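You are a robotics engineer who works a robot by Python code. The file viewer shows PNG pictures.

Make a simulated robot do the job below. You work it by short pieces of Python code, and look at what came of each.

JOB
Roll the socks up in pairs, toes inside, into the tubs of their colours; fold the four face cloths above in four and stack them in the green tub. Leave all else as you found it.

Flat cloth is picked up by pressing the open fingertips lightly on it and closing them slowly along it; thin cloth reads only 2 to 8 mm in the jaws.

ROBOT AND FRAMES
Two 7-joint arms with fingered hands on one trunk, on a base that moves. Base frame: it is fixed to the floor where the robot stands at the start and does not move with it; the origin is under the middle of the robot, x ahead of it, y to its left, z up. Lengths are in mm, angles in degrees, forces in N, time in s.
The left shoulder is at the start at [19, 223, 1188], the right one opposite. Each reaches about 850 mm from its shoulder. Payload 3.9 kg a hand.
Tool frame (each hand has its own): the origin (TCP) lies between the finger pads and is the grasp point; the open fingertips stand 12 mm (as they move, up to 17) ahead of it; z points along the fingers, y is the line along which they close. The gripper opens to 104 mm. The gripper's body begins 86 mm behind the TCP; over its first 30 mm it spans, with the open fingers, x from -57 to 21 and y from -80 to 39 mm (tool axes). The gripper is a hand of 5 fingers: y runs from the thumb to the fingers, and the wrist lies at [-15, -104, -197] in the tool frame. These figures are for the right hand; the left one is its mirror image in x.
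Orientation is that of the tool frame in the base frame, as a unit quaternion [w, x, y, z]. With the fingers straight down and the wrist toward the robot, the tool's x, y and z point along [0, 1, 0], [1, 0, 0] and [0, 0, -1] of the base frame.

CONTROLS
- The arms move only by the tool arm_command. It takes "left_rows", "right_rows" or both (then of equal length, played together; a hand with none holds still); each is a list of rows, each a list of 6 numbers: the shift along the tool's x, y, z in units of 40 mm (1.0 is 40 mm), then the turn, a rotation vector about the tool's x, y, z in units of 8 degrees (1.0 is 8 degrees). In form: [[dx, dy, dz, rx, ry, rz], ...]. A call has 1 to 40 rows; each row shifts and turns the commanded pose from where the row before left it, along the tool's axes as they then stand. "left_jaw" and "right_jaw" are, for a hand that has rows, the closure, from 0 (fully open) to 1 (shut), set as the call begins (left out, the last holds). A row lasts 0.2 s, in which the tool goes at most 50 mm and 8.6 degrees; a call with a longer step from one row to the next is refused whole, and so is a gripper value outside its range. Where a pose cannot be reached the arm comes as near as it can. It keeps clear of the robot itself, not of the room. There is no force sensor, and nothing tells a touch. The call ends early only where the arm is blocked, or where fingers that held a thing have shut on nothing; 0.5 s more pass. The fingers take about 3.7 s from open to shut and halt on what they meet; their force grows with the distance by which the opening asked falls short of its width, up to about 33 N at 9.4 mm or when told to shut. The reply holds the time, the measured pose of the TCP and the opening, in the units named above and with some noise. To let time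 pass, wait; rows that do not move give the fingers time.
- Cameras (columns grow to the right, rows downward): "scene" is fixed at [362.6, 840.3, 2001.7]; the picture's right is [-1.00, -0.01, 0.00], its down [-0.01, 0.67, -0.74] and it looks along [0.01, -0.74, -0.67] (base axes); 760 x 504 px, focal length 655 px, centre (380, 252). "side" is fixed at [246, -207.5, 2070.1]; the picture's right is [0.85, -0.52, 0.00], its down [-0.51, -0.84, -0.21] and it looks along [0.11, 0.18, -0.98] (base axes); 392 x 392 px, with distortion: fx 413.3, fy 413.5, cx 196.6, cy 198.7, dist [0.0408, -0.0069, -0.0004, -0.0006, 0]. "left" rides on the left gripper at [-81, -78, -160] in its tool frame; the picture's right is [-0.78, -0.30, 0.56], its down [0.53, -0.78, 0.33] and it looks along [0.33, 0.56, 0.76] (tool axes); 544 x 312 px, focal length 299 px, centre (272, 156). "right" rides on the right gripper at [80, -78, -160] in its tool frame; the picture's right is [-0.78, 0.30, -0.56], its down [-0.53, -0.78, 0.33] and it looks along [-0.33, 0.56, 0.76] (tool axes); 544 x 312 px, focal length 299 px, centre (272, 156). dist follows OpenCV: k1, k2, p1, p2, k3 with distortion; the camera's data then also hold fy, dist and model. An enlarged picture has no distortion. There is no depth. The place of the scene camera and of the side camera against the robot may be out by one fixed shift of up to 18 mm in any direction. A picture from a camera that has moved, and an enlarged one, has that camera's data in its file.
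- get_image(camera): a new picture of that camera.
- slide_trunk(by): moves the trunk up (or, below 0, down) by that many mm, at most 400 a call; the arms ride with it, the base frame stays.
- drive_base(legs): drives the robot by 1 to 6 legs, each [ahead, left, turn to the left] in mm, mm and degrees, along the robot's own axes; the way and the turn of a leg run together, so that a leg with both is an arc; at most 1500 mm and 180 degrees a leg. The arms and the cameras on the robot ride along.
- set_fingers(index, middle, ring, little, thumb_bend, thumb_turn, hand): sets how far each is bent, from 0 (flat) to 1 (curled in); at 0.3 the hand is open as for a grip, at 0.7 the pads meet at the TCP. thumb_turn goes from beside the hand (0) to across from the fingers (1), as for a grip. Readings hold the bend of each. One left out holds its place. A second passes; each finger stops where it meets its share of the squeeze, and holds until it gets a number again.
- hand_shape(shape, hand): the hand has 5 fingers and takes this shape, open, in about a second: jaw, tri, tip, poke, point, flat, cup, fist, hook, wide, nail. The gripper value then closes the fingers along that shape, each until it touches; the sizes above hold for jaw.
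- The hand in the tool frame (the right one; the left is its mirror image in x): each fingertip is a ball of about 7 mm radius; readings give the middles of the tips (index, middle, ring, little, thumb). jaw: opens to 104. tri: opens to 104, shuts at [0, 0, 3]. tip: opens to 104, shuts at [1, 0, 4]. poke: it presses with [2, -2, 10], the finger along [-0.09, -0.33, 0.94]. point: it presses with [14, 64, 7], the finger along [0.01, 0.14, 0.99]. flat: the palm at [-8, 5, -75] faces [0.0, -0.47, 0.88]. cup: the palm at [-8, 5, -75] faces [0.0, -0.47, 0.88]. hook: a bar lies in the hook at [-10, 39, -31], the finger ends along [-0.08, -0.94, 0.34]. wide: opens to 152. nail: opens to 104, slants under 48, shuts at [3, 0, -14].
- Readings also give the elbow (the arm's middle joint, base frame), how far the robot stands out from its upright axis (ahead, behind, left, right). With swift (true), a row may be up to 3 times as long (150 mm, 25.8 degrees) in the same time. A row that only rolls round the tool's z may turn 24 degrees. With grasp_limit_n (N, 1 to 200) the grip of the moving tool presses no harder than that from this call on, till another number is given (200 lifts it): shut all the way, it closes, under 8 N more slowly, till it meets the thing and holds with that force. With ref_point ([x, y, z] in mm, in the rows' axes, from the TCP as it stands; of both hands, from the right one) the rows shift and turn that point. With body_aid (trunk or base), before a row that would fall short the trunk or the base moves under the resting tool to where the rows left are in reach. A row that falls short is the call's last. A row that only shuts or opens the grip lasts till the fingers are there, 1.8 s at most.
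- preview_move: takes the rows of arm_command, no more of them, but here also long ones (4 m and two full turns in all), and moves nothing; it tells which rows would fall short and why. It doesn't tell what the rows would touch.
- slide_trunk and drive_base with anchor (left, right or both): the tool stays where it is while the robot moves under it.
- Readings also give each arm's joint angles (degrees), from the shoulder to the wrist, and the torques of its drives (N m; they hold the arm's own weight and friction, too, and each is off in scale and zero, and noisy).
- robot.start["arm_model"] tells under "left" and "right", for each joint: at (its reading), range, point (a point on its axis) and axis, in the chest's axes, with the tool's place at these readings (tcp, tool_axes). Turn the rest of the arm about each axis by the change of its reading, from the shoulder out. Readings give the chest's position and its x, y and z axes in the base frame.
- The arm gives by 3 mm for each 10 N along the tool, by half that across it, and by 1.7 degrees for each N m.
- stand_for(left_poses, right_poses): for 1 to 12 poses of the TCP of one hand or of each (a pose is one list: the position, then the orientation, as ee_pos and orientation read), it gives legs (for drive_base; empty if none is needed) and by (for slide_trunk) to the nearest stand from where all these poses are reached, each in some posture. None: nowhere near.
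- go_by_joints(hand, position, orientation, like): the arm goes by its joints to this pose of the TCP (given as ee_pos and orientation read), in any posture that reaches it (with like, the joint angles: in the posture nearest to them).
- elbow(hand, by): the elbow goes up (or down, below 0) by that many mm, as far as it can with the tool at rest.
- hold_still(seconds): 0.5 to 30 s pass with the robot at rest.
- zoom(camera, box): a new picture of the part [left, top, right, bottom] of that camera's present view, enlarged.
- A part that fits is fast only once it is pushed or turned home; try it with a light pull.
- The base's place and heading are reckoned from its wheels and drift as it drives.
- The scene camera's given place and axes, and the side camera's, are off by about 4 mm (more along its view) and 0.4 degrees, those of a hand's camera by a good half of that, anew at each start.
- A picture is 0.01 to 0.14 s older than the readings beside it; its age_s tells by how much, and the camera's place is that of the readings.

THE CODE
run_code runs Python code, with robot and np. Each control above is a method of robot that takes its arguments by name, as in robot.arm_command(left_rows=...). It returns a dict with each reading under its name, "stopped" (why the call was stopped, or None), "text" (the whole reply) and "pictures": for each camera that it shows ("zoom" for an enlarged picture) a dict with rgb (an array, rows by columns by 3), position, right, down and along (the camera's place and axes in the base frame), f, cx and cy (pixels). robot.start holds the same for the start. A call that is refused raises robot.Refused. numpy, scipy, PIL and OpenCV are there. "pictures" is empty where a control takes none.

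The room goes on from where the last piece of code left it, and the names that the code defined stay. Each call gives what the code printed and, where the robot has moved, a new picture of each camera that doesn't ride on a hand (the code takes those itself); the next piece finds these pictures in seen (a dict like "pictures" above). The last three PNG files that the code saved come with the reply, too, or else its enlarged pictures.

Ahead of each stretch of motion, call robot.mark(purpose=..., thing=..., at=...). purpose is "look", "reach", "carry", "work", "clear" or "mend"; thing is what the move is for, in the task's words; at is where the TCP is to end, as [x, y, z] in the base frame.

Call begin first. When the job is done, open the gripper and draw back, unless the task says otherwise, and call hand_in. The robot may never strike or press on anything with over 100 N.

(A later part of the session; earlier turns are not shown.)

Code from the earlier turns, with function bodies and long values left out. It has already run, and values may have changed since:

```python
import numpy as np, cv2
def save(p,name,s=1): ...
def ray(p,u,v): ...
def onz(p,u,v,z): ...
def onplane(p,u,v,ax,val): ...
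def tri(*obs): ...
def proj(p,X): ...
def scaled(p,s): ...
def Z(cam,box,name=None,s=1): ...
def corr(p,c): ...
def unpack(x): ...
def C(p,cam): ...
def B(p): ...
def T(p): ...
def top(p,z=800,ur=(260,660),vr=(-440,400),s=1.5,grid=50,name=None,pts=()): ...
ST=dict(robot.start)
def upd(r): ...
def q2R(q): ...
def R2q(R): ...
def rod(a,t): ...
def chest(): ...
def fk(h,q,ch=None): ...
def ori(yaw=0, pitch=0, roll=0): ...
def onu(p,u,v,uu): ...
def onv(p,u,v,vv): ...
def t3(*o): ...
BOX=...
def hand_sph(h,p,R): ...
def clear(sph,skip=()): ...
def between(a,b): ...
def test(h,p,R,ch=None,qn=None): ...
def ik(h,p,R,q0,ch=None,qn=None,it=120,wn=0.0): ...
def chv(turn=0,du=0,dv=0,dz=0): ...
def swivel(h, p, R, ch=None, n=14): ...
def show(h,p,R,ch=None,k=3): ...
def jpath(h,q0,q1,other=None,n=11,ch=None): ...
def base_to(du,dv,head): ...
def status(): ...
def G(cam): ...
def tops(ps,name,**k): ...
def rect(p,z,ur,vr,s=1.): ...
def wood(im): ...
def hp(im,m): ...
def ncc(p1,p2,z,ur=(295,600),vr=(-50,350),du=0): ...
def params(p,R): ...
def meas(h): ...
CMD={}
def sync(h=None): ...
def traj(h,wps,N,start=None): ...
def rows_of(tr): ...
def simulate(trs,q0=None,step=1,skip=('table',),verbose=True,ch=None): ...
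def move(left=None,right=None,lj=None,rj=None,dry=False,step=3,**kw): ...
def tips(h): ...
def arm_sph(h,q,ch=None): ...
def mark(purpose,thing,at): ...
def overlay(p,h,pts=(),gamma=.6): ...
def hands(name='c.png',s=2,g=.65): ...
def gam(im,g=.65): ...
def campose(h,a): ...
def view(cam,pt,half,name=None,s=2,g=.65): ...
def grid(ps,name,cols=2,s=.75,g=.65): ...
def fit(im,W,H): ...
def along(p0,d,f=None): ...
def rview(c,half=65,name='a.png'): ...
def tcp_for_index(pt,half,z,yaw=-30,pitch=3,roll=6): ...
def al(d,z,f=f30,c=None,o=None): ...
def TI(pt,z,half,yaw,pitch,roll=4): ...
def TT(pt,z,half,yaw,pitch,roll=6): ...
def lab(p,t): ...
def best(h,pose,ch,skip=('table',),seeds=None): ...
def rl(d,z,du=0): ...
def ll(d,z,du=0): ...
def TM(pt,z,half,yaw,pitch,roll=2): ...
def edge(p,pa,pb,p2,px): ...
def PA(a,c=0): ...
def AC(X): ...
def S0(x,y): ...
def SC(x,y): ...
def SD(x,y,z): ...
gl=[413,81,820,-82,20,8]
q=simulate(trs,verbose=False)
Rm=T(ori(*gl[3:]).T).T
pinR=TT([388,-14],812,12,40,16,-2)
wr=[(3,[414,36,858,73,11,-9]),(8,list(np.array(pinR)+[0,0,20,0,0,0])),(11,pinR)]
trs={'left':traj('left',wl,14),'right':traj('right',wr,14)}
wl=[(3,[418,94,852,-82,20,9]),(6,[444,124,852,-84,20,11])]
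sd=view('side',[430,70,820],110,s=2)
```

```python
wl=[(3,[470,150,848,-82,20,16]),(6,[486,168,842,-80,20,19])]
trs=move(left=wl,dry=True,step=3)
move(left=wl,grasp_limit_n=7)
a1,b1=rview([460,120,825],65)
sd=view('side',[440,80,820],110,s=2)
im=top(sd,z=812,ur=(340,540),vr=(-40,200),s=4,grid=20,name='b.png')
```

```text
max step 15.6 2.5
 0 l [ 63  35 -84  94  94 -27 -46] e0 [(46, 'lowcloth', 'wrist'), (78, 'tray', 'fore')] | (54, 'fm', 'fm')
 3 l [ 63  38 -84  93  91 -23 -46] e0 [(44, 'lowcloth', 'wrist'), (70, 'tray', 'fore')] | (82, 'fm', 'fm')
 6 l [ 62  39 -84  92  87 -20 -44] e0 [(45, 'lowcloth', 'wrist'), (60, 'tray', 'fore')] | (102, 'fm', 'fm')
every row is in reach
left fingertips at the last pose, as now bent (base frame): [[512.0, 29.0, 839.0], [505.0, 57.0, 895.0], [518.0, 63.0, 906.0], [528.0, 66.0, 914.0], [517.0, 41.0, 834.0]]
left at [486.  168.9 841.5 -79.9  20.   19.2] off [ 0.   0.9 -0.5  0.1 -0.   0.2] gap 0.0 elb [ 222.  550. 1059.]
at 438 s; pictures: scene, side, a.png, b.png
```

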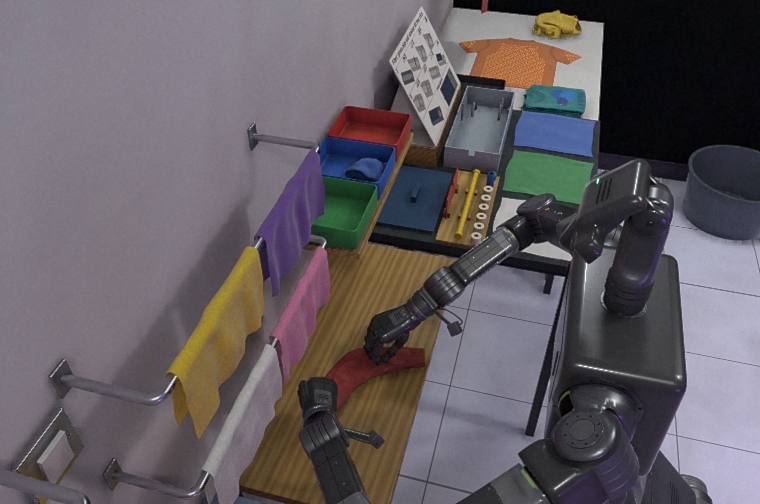

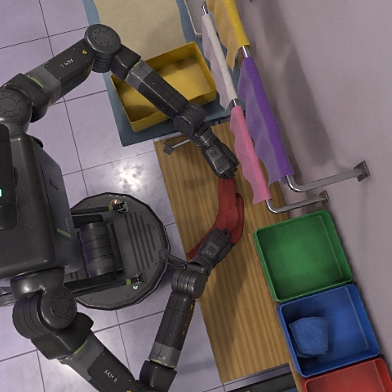

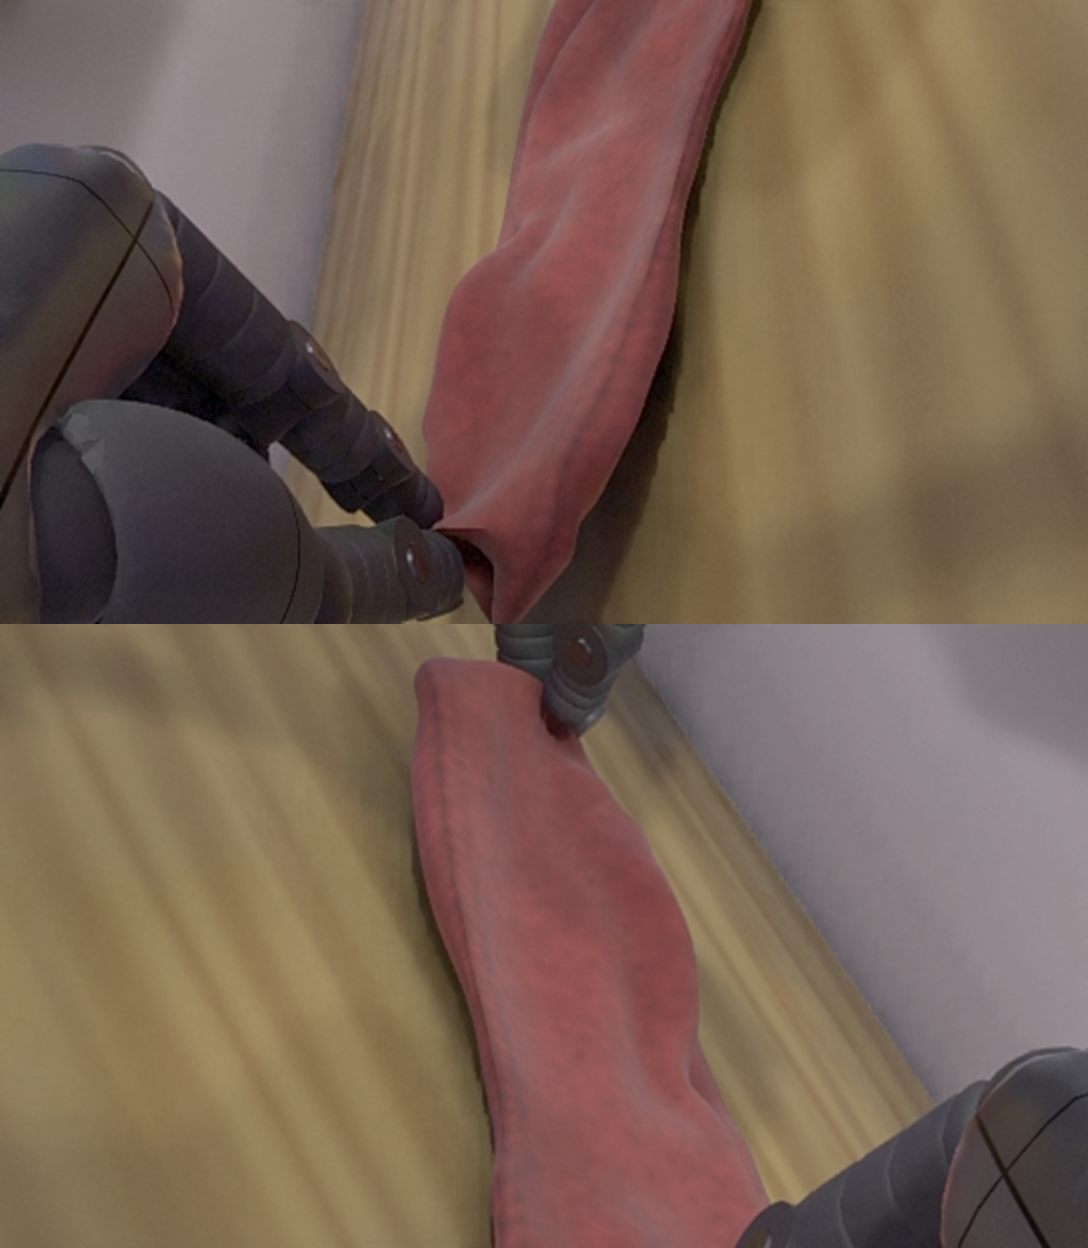

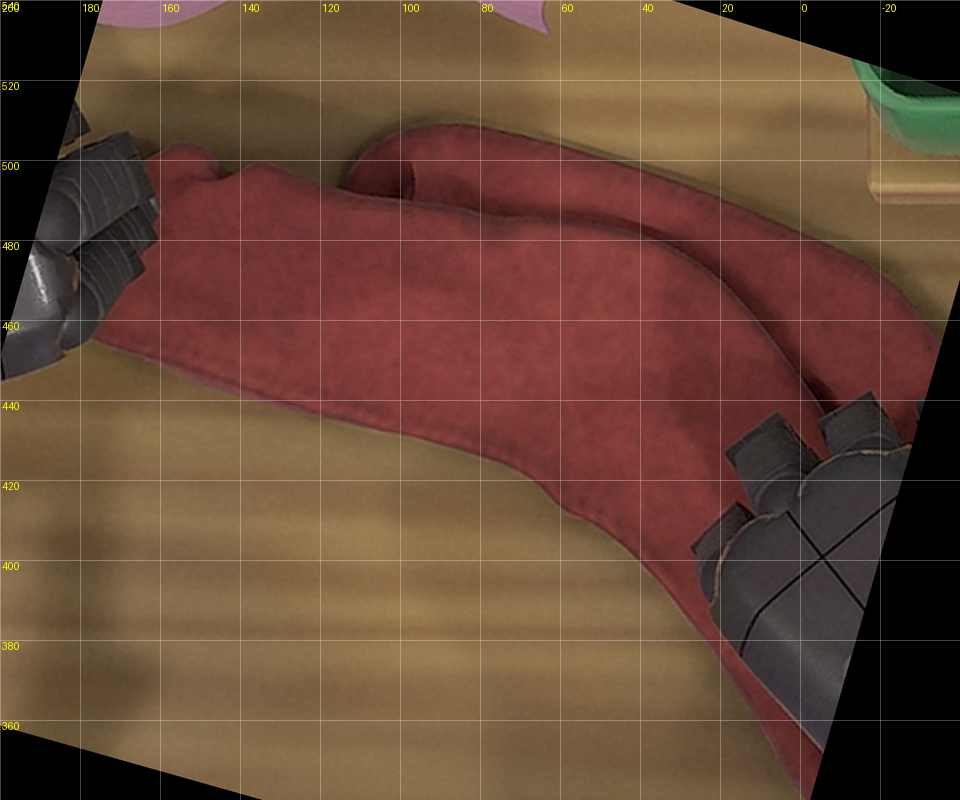

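```python
status()
print(CMD)
print(tips('left')); print(tips('right'))
l,r=rview([460,120,810],120,name='a.png')
s=G('scene'); sd=G('side')
view('scene',[420,60,805],170,name='b.png')
view('side',[420,60,805],170,name='c.png')
```

```text
left tcp [486.  168.9 841.5] gap 0.0 q [ 63  39 -85  92  87 -19 -44] elb [ 222.  550. 1059.] [(44, 'table', 'thm'), (46, 'lowcloth', 'wrist'), (59, 'tray', 'fore')]
right tcp [396.4  -6.9 817.8] gap 6.5 q [ 35  56 -63 118  28 -34  30] elb [ 100. -350. 1027.] [(27, 'table', 'thm'), (133, 'lowcloth', 'kn'), (141, 'shelf', 'heel')]
t 437.9 base [-31.3 136.6] -15.6 chest z 1187.7 stopped None
{'left': array([486., 168., 842., -80.,  20.,  19.]), 'right': array([396.0893748 ,  -7.0664228 , 818.38181186,  40.        ,
        16.        ,  -2.        ])}
[[486.7 164.1 838.2]
 [471.8 188.8 895. ]
 [482.5 197.9 906.3]
 [491.6 203.3 914.8]
 [486.2 175.9 834.6]]
[[400.8   4.8 816.2]
 [411.   -9.1 816.7]
 [417.8 -24.8 818.9]
 [425.3 -37.9 832. ]
 [390.6 -12.5 812.9]]
at 438 s; pictures: a.png, b.png, c.png
```

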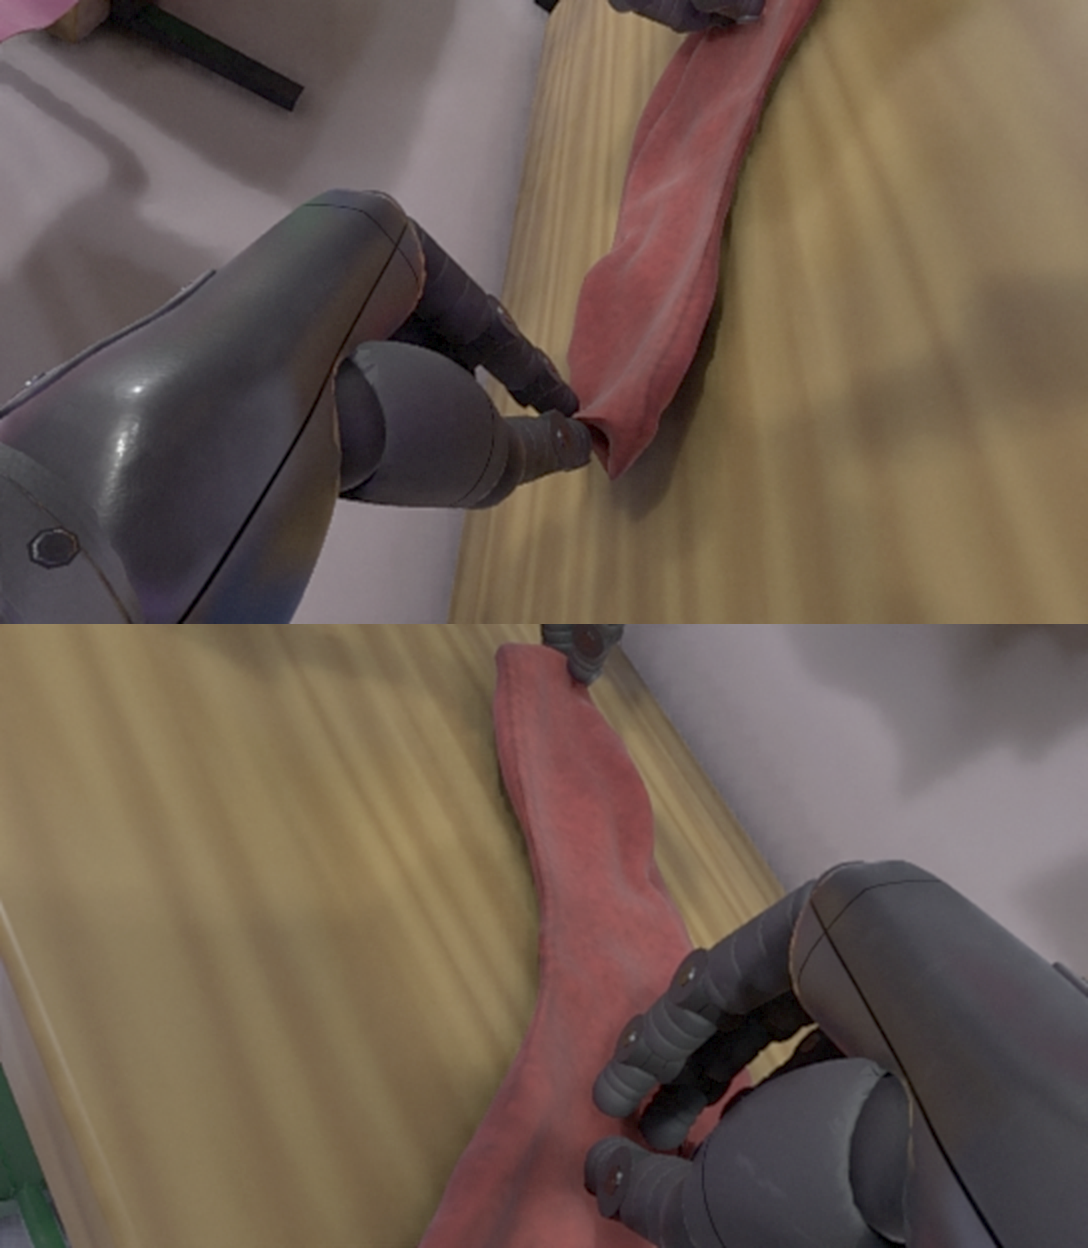

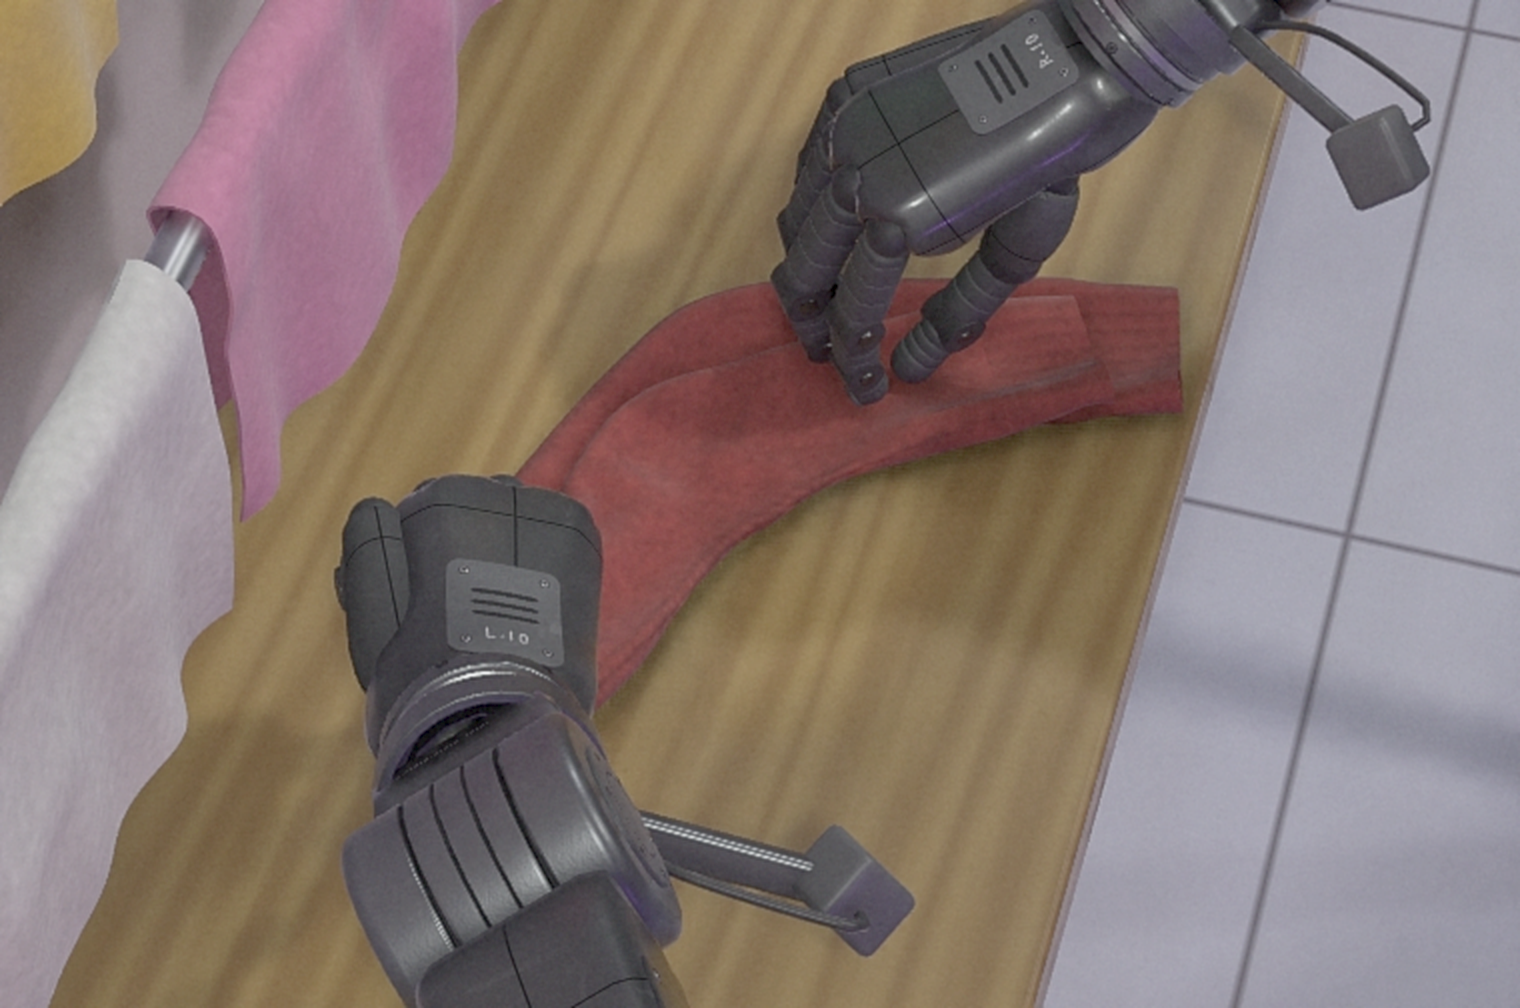

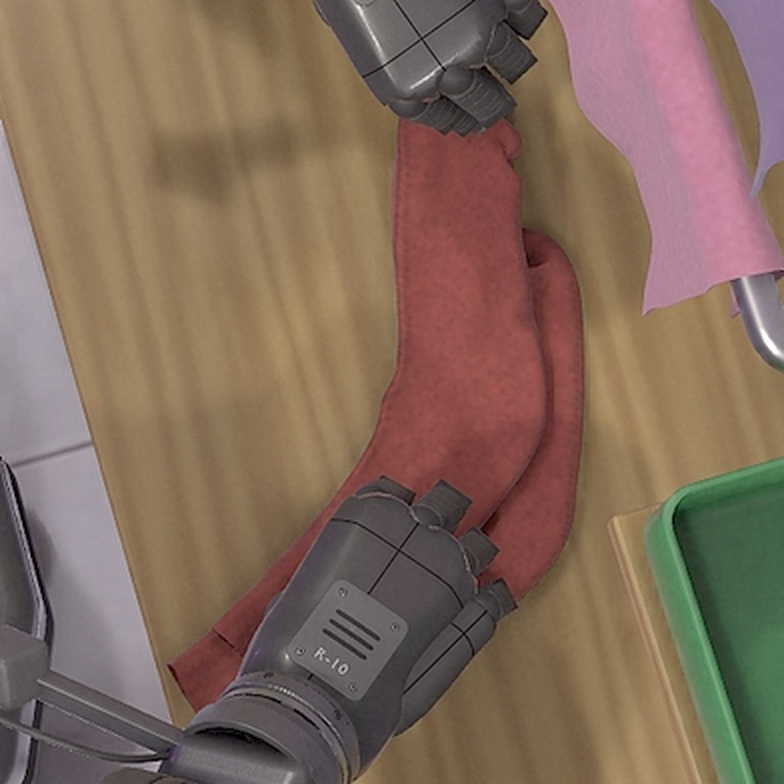

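```python
l,r=G('left'),G('right')
zl=Z('left',[250,100,400,260],None,1) if False else None
p=view('left',[470,130,810],70,name='a.png',s=2,g=0.5)
p2=view('right',[470,130,810],70,name='b.png',s=2,g=0.5)
wp=[(3,[483,162,832,-80,17,17]),(6,[480,154,825,-80,14,15])]
move(left=wp,dry=True)
```

```text
max step 5.0 1.5
 0 l [ 63  39 -85  92  87 -19 -44] e0 [(45, 'lowcloth', 'wrist'), (60, 'tray', 'fore')] | (102, 'fm', 'fm')
 3 l [ 64  37 -86  90  86 -22 -41] e0 [(41, 'lowcloth', 'wrist'), (65, 'tray', 'fore')] | (92, 'fm', 'fm')
 6 l [ 65  35 -88  89  84 -25 -38] e0 [(35, 'lowcloth', 'wrist'), (70, 'tray', 'fore')] | (82, 'fm', 'fm')
every row is in reach
left fingertips at the last pose, as now bent (base frame): [[502.0, 18.0, 821.0], [499.0, 39.0, 881.0], [513.0, 44.0, 891.0], [523.0, 46.0, 899.0], [506.0, 30.0, 818.0]]
at 438 s; pictures: scene, side, a.png, b.png
```

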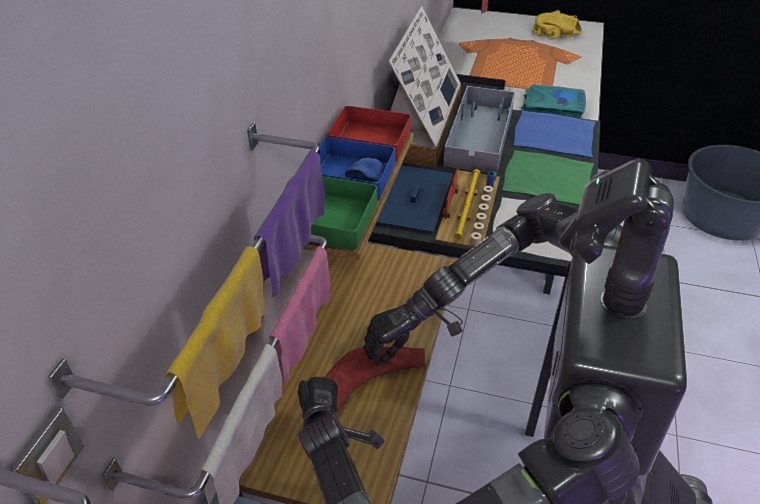

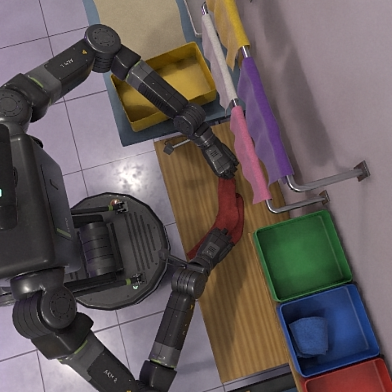

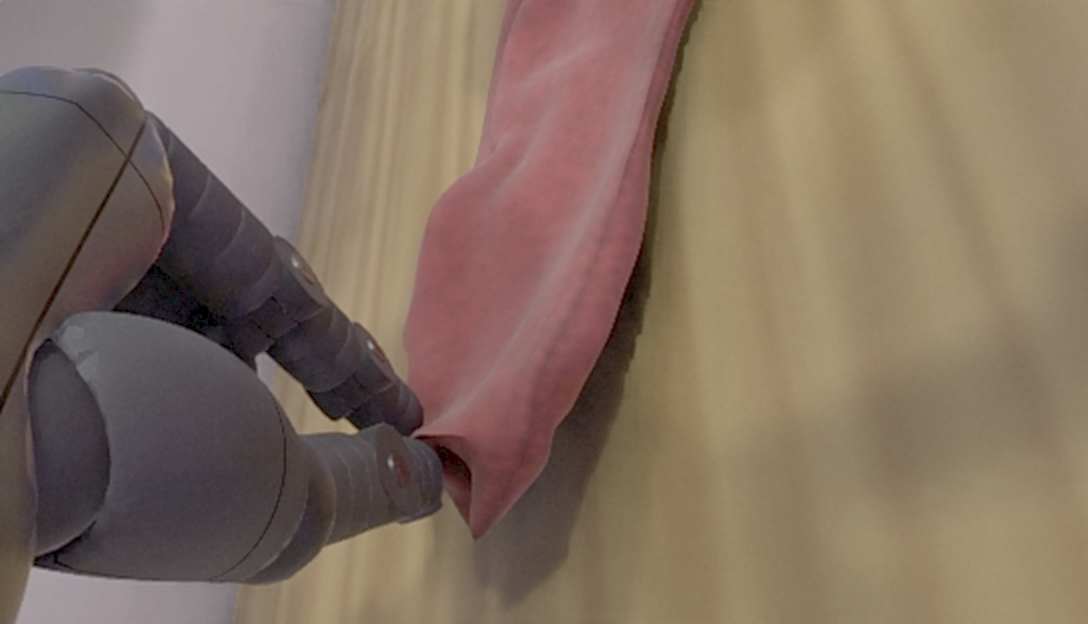

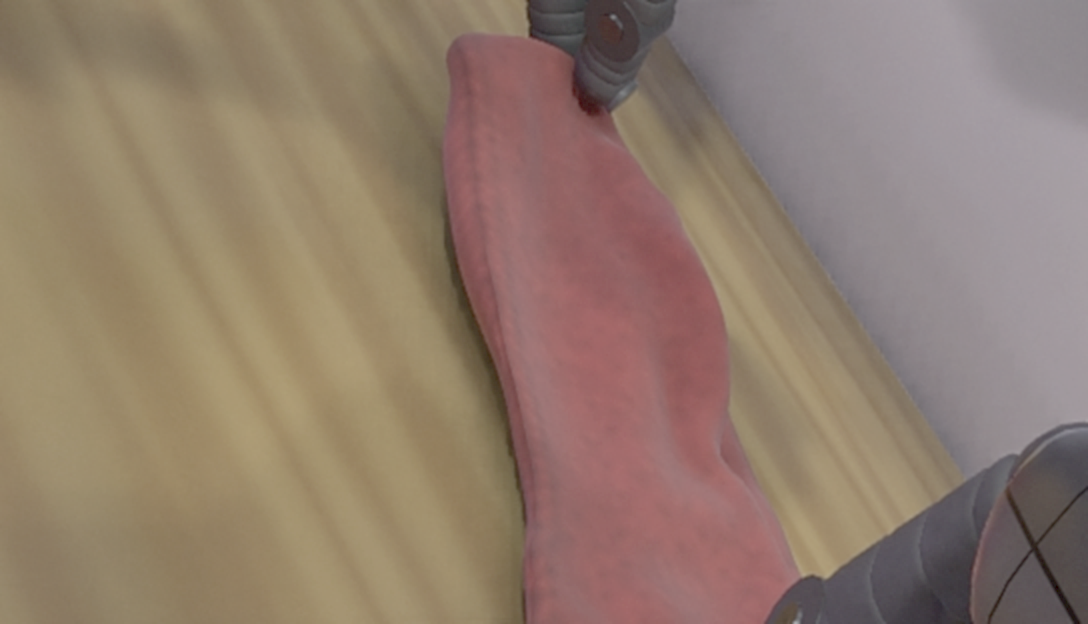

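```python
mark('carry','red sock',[480,156,825])
wp=[(3,[483,163,832,-80,18,17]),(6,[480,156,825,-80,16,16])]
move(left=wp)
status()
l,r=rview([460,125,810],75,name='a.png')
view('side',[440,90,805],120,name='c.png')
```

```text
left at [480.3 157.  823.8 -79.9  16.   16. ] off [ 0.3  1.  -1.2  0.1  0.  -0. ] gap 0.0 elb [ 233.  534. 1059.]
left tcp [480.3 157.  823.8] gap 0.0 q [ 64  36 -87  90  85 -23 -40] elb [ 233.  534. 1059.] [(32, 'table', 'thm'), (42, 'lowcloth', 'wrist'), (63, 'tray', 'fore')]
right tcp [396.4  -6.9 817.8] gap 6.5 q [ 35  56 -63 118  28 -34  30] elb [ 100. -350. 1027.] [(27, 'table', 'thm'), (133, 'lowcloth', 'kn'), (141, 'shelf', 'heel')]
t 439.4 base [-31.3 136.6] -15.6 chest z 1187.7 stopped None
at 439 s; pictures: scene, side, a.png, c.png
```

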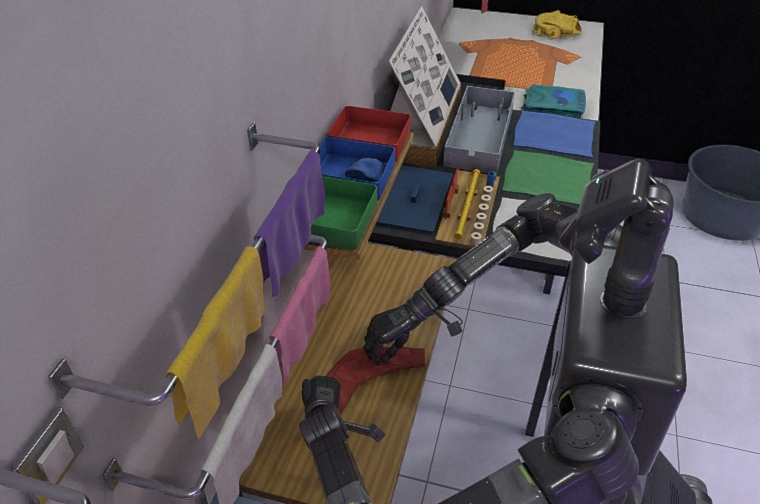

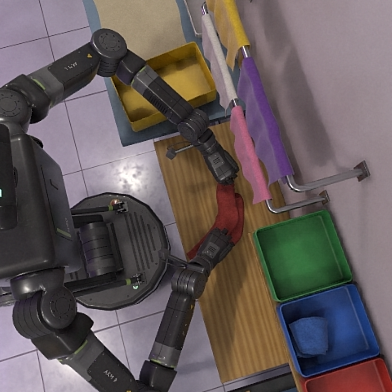

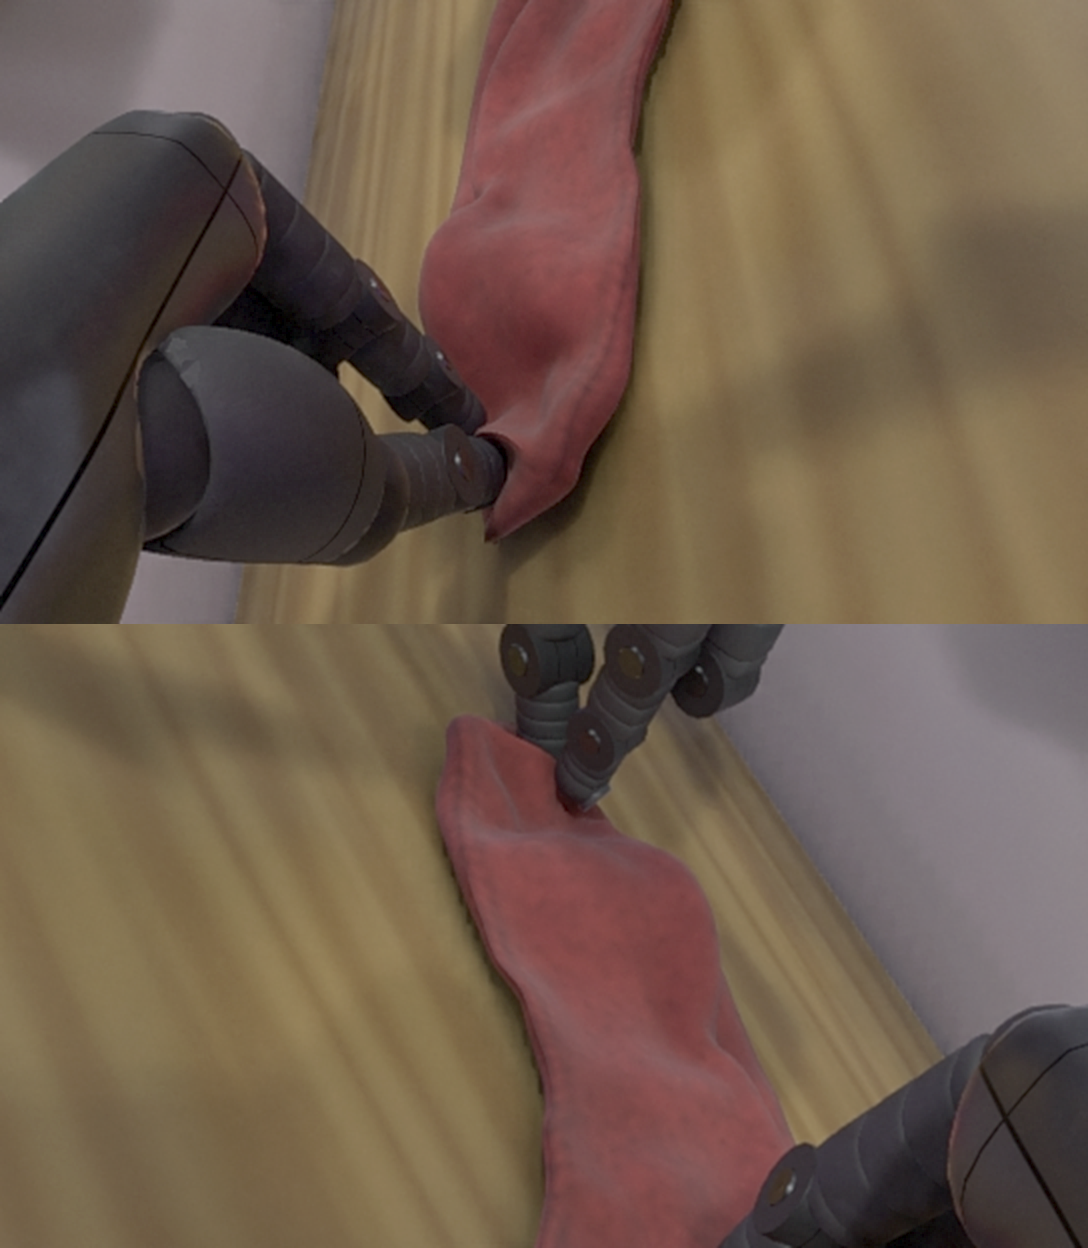

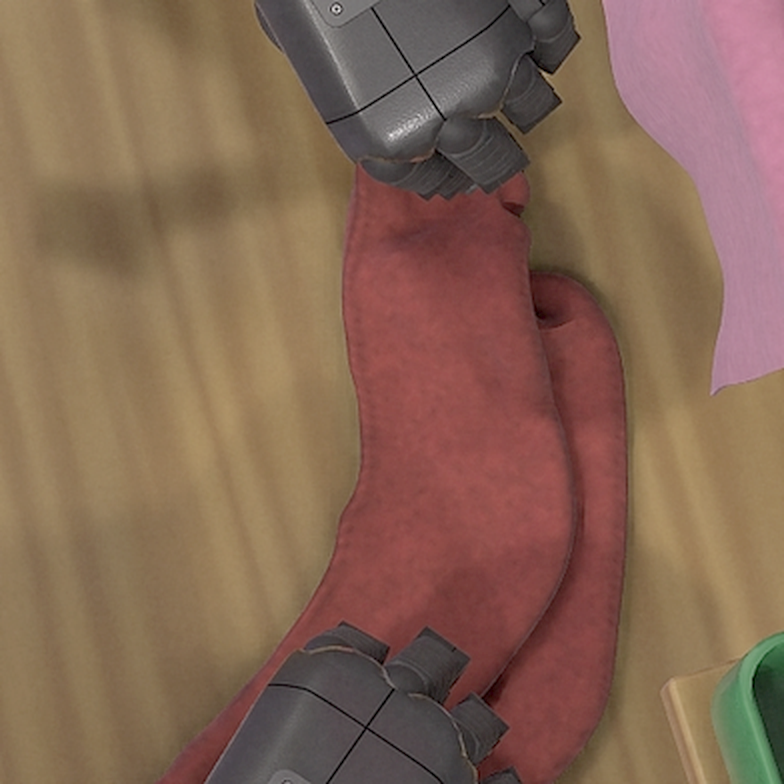

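```python
l,r=G('left'),G('right')
print(BOX)
```

```text
{'wall': ([631, -2000, 0], [900, 2000, 3000]), 'table': ([289, -407, 760], [637, 355, 799.0]), 'shelf': ([447, -540, 1074], [637, -43, 1096]), 'tubs': ([452, -530, 1094], [630, -48, 1157]), 'lowcloth': ([492, 10, 1018], [525, 515, 1152]), 'lowrail': ([500, -24, 1132], [637, -4, 1150]), 'upcloth': ([490, 10, 1234], [525, 517, 1375]), 'uprail': ([500, -24, 1354], [637, -4, 1372]), 'ltable': ([190, 376, 790], [637, 1200, 835]), 'rtable': ([0, -1100, 760], [637, -446, 830]), 'tray': ([228, 392, 830], [520, 600, 903]), 'bracket': ([470, -102, 1066], [637, -78, 1076])}
at 439 s; pictures: none, as the robot has not moved
```

```python
q=np.array(ST['right_joint angles'],float)
def chk(h,pose,q0=None):
    q0=np.array(ST[h+'_joint angles'],float) if q0 is None else q0
    a=np.array(CMD[h],float);q=q0
    for t in np.linspace(0,1,8)[1:]:
        x=a+(np.array(pose,float)-a)*t
        q,e=ik(h,B(x[:3]),ori(*x[3:]),q,None,it=40)
    print(np.round(pose),q.round().astype(int),'e%.0f'%e,clear(arm_sph(h,q,None),('table',))[:3])
    return q
for yaw in (70,80,88):
  for roll in (-12,-5,2):
    for (v,z,pit) in ((130,812,2),(120,850,25),(90,835,45)):
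        chk('right',[468,v,z,yaw,pit,roll])
```

```text
[468 130 812  70   2 -12] [ 63  28 -82  91  58 -44  -9] e0 [(44, 'lowcloth', 'wrist'), (58, 'shelf', 'fore'), (77, 'tubs', 'fore')]
[468 120 850  70  25 -12] [ 65  40 -91  97  62 -12  -7] e0 [(60, 'lowcloth', 'palm'), (67, 'shelf', 'wrist'), (83, 'bracket', 'wrist')]
[468  90 835  70  45 -12] [ 54  44 -89  89  32  20  18] e0 [(97, 'lowcloth', 'kn'), (123, 'wall', 'lit'), (145, 'shelf', 'fore')]
[468 130 812  70   2  -5] [ 64  27 -83  86  71 -44 -16] e0 [(21, 'lowcloth', 'wrist'), (42, 'shelf', 'fore'), (61, 'tubs', 'fore')]
[468 120 850  70  25  -5] [ 67  39 -91  92 103 -15 -42] e0 [(51, 'lowcloth', 'flange'), (54, 'shelf', 'wrist'), (64, 'bracket', 'wrist')]
[468  90 835  70  45  -5] [  68   41 -108   84   41   30   22] e0 [(99, 'lowcloth', 'kn'), (117, 'wall', 'lit'), (119, 'shelf', 'fore')]
[468 130 812  70   2   2] [ 65  26 -82  80  84 -46 -23] e0 [(-1, 'lowcloth', 'wrist'), (31, 'shelf', 'fore'), (52, 'bracket', 'fore')]
[468 120 850  70  25   2] [ 60  37 -80  87 112 -27 -52] e0 [(40, 'lowcloth', 'flange'), (48, 'shelf', 'wrist'), (51, 'bracket', 'wrist')]
[468  90 835  70  45   2] [  76   36 -121   77   44   40   30] e0 [(94, 'shelf', 'fore'), (102, 'lowcloth', 'palm'), (110, 'wall', 'lit')]
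[468 130 812  80   2 -12] [ 66  28 -86  87  73 -40 -27] e0 [(27, 'lowcloth', 'wrist'), (43, 'shelf', 'fore'), (63, 'tubs', 'fore')]
[468 120 850  80  25 -12] [ 63  38 -86  91 111 -20 -62] e0 [(49, 'lowcloth', 'flange'), (53, 'shelf', 'wrist'), (61, 'bracket', 'wrist')]
[468  90 835  80  45 -12] [  72   39 -114   80   40   36   21] e0 [(96, 'lowcloth', 'kn'), (107, 'shelf', 'fore'), (121, 'wall', 'lit')]
[468 130 812  80   2  -5] [ 67  26 -85  81  86 -44 -34] e0 [(3, 'lowcloth', 'wrist'), (31, 'shelf', 'fore'), (51, 'tubs', 'fore')]
[468 120 850  80  25  -5] [ 60  36 -79  85 117 -31 -66] e0 [(37, 'lowcloth', 'flange'), (46, 'shelf', 'wrist'), (47, 'bracket', 'wrist')]
[468  90 835  80  45  -5] [  79   34 -126   74   43   46   28] e0 [(82, 'shelf', 'fore'), (98, 'lowcloth', 'palm'), (99, 'tubs', 'fore')]
[468 130 812  80   2   2] [ 67  24 -84  74  96 -49 -40] e0 [(-18, 'lowcloth', 'wrist'), (23, 'shelf', 'fore'), (39, 'bracket', 'fore')]
[468 120 850  80  25   2] [ 59  33 -75  78 121 -41 -68] e0 [(29, 'lowcloth', 'flange'), (41, 'bracket', 'wrist'), (44, 'shelf', 'fore')]
[468  90 835  80  45   2] [  82   28 -134   67   44   55   37] e0 [(64, 'shelf', 'fore'), (80, 'tubs', 'fore'), (92, 'bracket', 'fore')]
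[468 130 812  88   2 -12] [ 68  27 -88  83  86 -41 -43] e0 [(12, 'lowcloth', 'wrist'), (34, 'shelf', 'fore'), (54, 'tubs', 'fore')]
[468 120 850  88  25 -12] [ 60  36 -78  85 119 -33 -76] e0 [(38, 'lowcloth', 'flange'), (47, 'shelf', 'wrist'), (48, 'bracket', 'wrist')]
[468  90 835  88  45 -12] [  79   33 -126   72   41   49   25] e0 [(80, 'shelf', 'fore'), (96, 'lowcloth', 'kn'), (97, 'tubs', 'fore')]
[468 130 812  88   2  -5] [ 68  25 -86  77  95 -47 -48] e0 [(-12, 'lowcloth', 'wrist'), (24, 'shelf', 'fore'), (42, 'bracket', 'fore')]
[468 120 850  88  25  -5] [ 60  33 -75  78 122 -42 -76] e0 [(28, 'lowcloth', 'flange'), (40, 'bracket', 'wrist'), (43, 'shelf', 'fore')]
[468  90 835  88  45  -5] [  82   27 -134   65   42   58   33] e0 [(61, 'shelf', 'fore'), (77, 'tubs', 'fore'), (89, 'bracket', 'fore')]
[468 130 812  88   2   2] [ 68  22 -83  69 102 -54 -53] e0 [(-29, 'lowcloth', 'wrist'), (16, 'shelf', 'fore'), (32, 'bracket', 'fore')]
[468 120 850  88  25   2] [ 60  30 -74  71 126 -51 -76] e0 [(24, 'lowcloth', 'flange'), (36, 'bracket', 'fore'), (40, 'shelf', 'fore')]
[468  90 835  88  45   2] [  82   22 -140   57   43   67   42] e0 [(48, 'shelf', 'fore'), (64, 'tubs', 'fore'), (73, 'bracket', 'fore')]
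at 439 s; pictures: none, as the robot has not moved
```

```python
print([ (j.get('range')) for j in robot.start['arm_model']['right']['joints']] if 'joints' in robot.start['arm_model']['right'] else robot.start['arm_model']['right'])
def rigid(p,ang,c,d):
    a=np.radians(ang);R=np.array([[np.cos(a),-np.sin(a)],[np.sin(a),np.cos(a)]]);return R@(np.array(p[:2],float)-c)+c+d
c0=np.array([300,-35.]);d0=np.array([-3,-30.]);ang=11
for n,p in dict(cuff=(300,-35),heel=(435,5),toe=(468,155),pin=CMD['right'][:2],bump=(487,105)).items(): print(n,rigid(p,ang,c0,d0).round())
P1=list(rigid(CMD['right'][:2],ang,c0,d0))+[818.4,40+ang,16,-2]
for yaw in (76,84,90):
  for roll in (-5,2):
    for (v,z,pit) in ((135,812,-4),(120,850,25),(90,835,45)):
        chk('right',[426,v,z,yaw,pit,roll])
```

```text
{'at': [-25.22, 143.53, 80.82, 60.52, 105.14, -105.91, 24.45], 'range': [[-66.0, 170.0], [-23.0, 147.0], [-147.0, 147.0], [2.0, 144.0], [-164.0, 164.0], [-115.0, 115.0], [-172.0, 172.0]], 'point': [[39.8, -152.2, 0.8], [39.8, -221.7, 0.9], [73.4, -280.0, 72.4], [159.9, -400.3, 248.7], [211.5, -379.8, 330.4], [316.7, -297.7, 486.8], [351.1, -297.7, 443.9]], 'axis': [[0.0, -1.0, 0.0012], [-0.9048, 0.0005, 0.4259], [0.3425, -0.5936, 0.7282], [-0.8528, 0.1289, 0.5061], [0.5118, 0.3993, 0.7607], [0.3232, -0.9099, 0.2602], [0.6252, -0.0011, -0.7805]], 'slides': [False, False, False, False, False, False, False], 'tcp': [427.0, -283.0, 292.7], 'tool_axes': [[-0.0002, 1.0, -0.0016], [0.9996, 0.0002, 0.0296], [0.0296, -0.0016, -0.9996]]}
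cuff [297. -65.]
heel [422.   0.]
toe [426. 154.]
pin [386. -19.]
bump [454. 108.]
[426 135 812  76  -4  -5] [ 65  27 -84  92  69 -51 -14] e0 [(46, 'lowcloth', 'wrist'), (58, 'shelf', 'fore'), (74, 'tubs', 'fore')]
[426 120 850  76  25  -5] [ 65  42 -90  98 107 -17 -50] e0 [(67, 'shelf', 'wrist'), (72, 'lowcloth', 'palm'), (79, 'bracket', 'wrist')]
[426  90 835  76  45  -5] [  71   43 -114   88   39   34   22] e0 [(106, 'lowcloth', 'kn'), (127, 'shelf', 'fore'), (143, 'tubs', 'fore')]
[426 135 812  76  -4   2] [ 66  25 -84  86  80 -52 -20] e0 [(23, 'lowcloth', 'wrist'), (43, 'shelf', 'fore'), (60, 'tubs', 'fore')]
[426 120 850  76  25   2] [ 60  40 -81  93 115 -29 -57] e0 [(56, 'shelf', 'wrist'), (61, 'lowcloth', 'flange'), (63, 'bracket', 'wrist')]
[426  90 835  76  45   2] [  78   38 -126   82   42   43   29] e0 [(101, 'shelf', 'fore'), (107, 'lowcloth', 'kn'), (117, 'tubs', 'fore')]
[426 135 812  84  -4  -5] [ 67  26 -86  89  78 -50 -26] e0 [(34, 'lowcloth', 'wrist'), (48, 'shelf', 'fore'), (64, 'tubs', 'fore')]
[426 120 850  84  25  -5] [ 60  40 -81  92 117 -30 -66] e0 [(54, 'shelf', 'wrist'), (60, 'lowcloth', 'flange'), (62, 'bracket', 'wrist')]
[426  90 835  84  45  -5] [  79   37 -127   81   41   46   26] e0 [(96, 'shelf', 'fore'), (104, 'lowcloth', 'kn'), (112, 'tubs', 'fore')]
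[426 135 812  84  -4   2] [ 68  24 -86  83  88 -53 -32] e0 [(10, 'lowcloth', 'wrist'), (33, 'shelf', 'fore'), (51, 'tubs', 'fore')]
[426 120 850  84  25   2] [ 59  37 -77  86 122 -40 -68] e0 [(48, 'lowcloth', 'flange'), (48, 'shelf', 'wrist'), (50, 'bracket', 'wrist')]
[426  90 835  84  45   2] [  83   31 -135   75   42   55   34] e0 [(75, 'shelf', 'fore'), (91, 'tubs', 'fore'), (105, 'bracket', 'fore')]
[426 135 812  90  -4  -5] [ 69  25 -88  87  84 -51 -36] e0 [(24, 'lowcloth', 'wrist'), (41, 'shelf', 'fore'), (57, 'tubs', 'fore')]
[426 120 850  90  25  -5] [ 59  38 -78  88 122 -38 -74] e0 [(48, 'shelf', 'wrist'), (50, 'lowcloth', 'flange'), (51, 'bracket', 'wrist')]
[426  90 835  90  45  -5] [  83   32 -134   75   40   54   29] e0 [(77, 'shelf', 'fore'), (93, 'tubs', 'fore'), (103, 'lowcloth', 'kn')]
[426 135 812  90  -4   2] [ 69  23 -86  80  93 -55 -40] e0 [(0, 'lowcloth', 'wrist'), (27, 'shelf', 'fore'), (46, 'tubs', 'fore')]
[426 120 850  90  25   2] [ 59  34 -76  81 125 -47 -74] e0 [(38, 'lowcloth', 'flange'), (43, 'bracket', 'wrist'), (46, 'shelf', 'wrist')]
[426  90 835  90  45   2] [  84   26 -140   68   41   63   37] e0 [(61, 'shelf', 'fore'), (76, 'tubs', 'fore'), (90, 'bracket', 'fore')]
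at 439 s; pictures: none, as the robot has not moved
```

```python
mark('clear','red sock',[476,166,850])
move(left=[(3,[480,157,826,-80,16,16]),(6,[476,166,850,-79,18,16])],lj=0.76)
ang=12;d0=np.array([-3,-36.])
P1=list(rigid(CMD['right'][:2],ang,c0,d0))+[818.4,40+ang,16,-2]
LREST=[345,245,895,-35,22,5]
move(left=[(5,[425,205,885,-62,21,12]),(11,LREST)],right=[(11,P1)],dry=True)
l,r=rview([460,125,810],75,name='a.png')
view('side',[440,90,805],120,name='c.png')
```

```text
left at [476.5 167.2 849.2 -79.1  17.6  16. ] off [ 0.5  1.2 -0.8 -0.1 -0.4  0. ] gap 24.2 elb [ 227.  550. 1068.]
max step 19.8 5.6
 0 l [ 65  39 -85  94  84 -23 -37] e0 [(41, 'lowcloth', 'flange'), (76, 'tray', 'fore')] | r [ 35  56 -63 117  28 -34  30] e0 [(134, 'lowcloth', 'kn'), (141, 'shelf', 'heel')] | (98, 'fm', 'fm')
 3 l [ 62  46 -82 105  61 -24  -9] e0 [(47, 'lowcloth', 'palm'), (85, 'tray', 'fore')] | r [ 36  58 -65 117  32 -31  27] e0 [(135, 'lowcloth', 'kn'), (141, 'shelf', 'heel')] | (121, 'fm', 'fm')
 6 l [ 48  52 -69 120  36 -35  18] e0 [(64, 'lowcloth', 'kn'), (91, 'tray', 'fore')] | r [ 41  60 -70 116  41 -26  19] e0 [(137, 'lowcloth', 'kn'), (139, 'shelf', 'wrist')] | (157, 'fm', 'fm')
 9 l [ 32  55 -58 135  14 -49  40] e0 [(93, 'tray', 'fore'), (96, 'lowcloth', 'lit')] | r [ 46  62 -76 114  51 -22   9] e0 [(135, 'shelf', 'wrist'), (140, 'lowcloth', 'kn')] | (193, 'fm', 'fm')
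11 l [ 27  55 -56 139   8 -54  46] e0 [(95, 'tray', 'flange'), (109, 'lowcloth', 'lit')] | r [ 48  63 -78 114  54 -21   6] e0 [(134, 'shelf', 'wrist'), (140, 'lowcloth', 'kn')] | (205, 'fm', 'fm')
every row is in reach
left fingertips at the last pose, as now bent (base frame): [[411.0, 131.0, 899.0], [387.0, 165.0, 938.0], [396.0, 180.0, 945.0], [402.0, 190.0, 952.0], [386.0, 160.0, 884.0]]
right fingertips at the last pose, as now bent (base frame): [[371.0, -112.0, 816.0], [380.0, -126.0, 817.0], [386.0, -143.0, 819.0], [393.0, -156.0, 832.0], [359.0, -128.0, 813.0]]
at 442 s; pictures: scene, side, a.png, c.png
```

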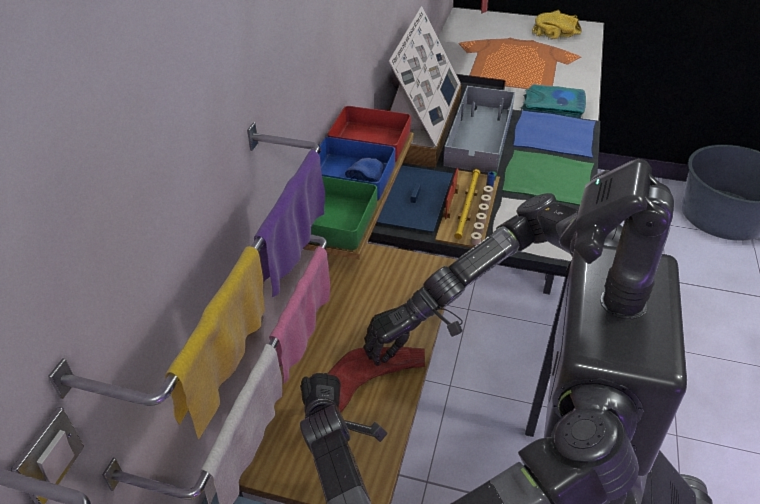

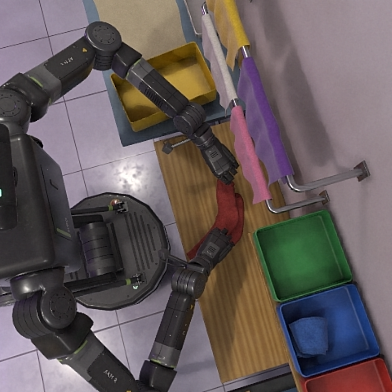

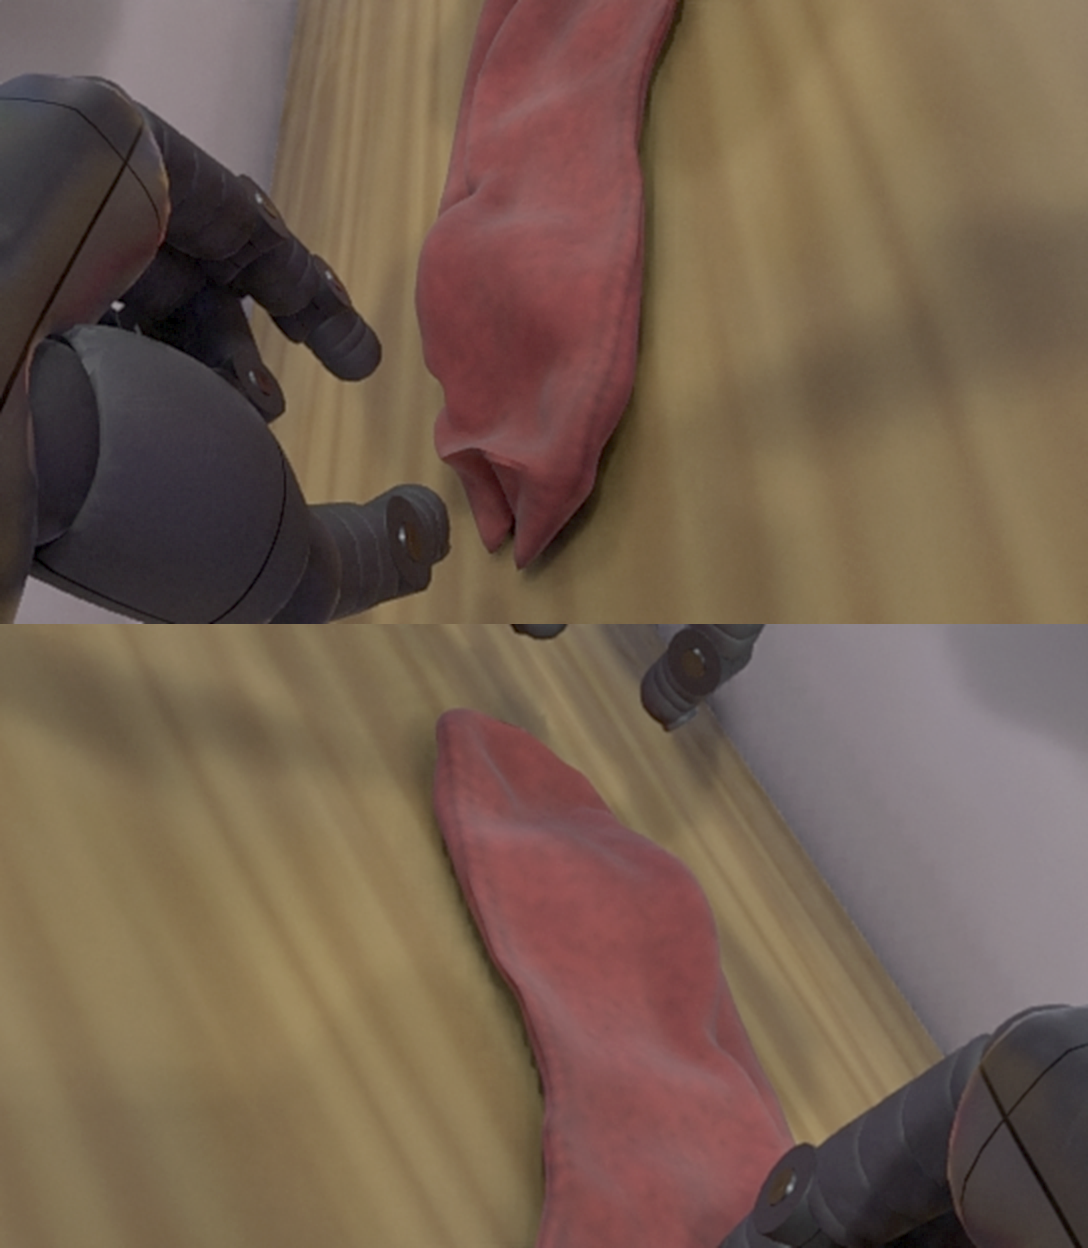

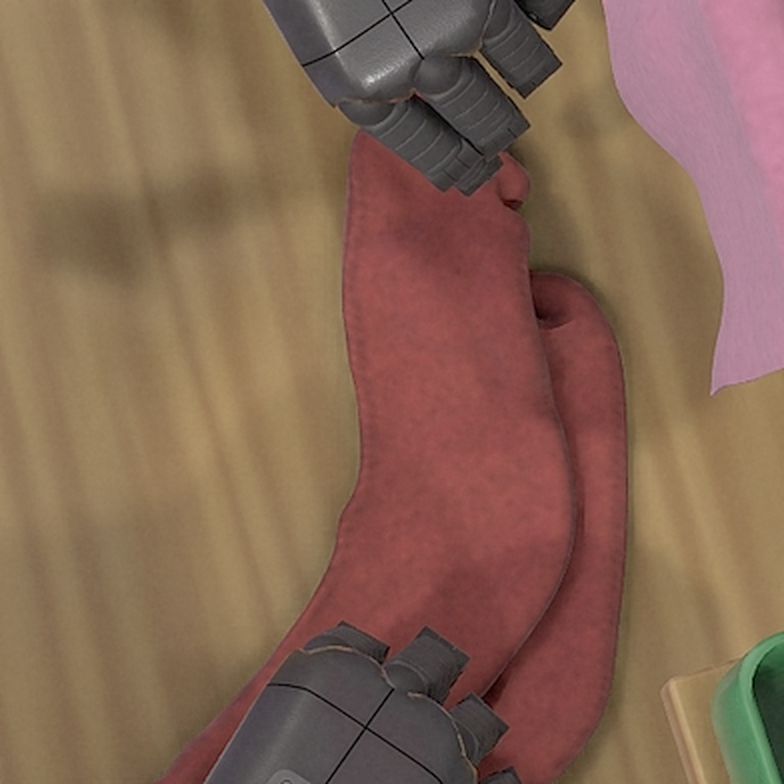

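```python
mark('work','red socks',P1[:3])
move(left=[(5,[425,205,885,-62,21,12]),(11,LREST)],right=[(11,P1)])
l,r=rview([425,110,810],80,name='a.png')
sd=view('side',[390,40,805],150,name='c.png')
sc=view('scene',[400,70,805],120,name='b.png')
```

```text
left at [345.3 246.5 894.9 -35.   22.1   4.9] off [ 0.3  1.5 -0.1  0.   0.1 -0.1] gap 24.2 elb [  82.  620. 1012.]
right at [384.9 -23.  818.4  52.   16.   -2. ] off [-0.3  0.7  0.   0.   0.   0. ] gap 11.8 elb [ 110. -370. 1074.]
at 445 s; pictures: scene, side, a.png, c.png, b.png
```

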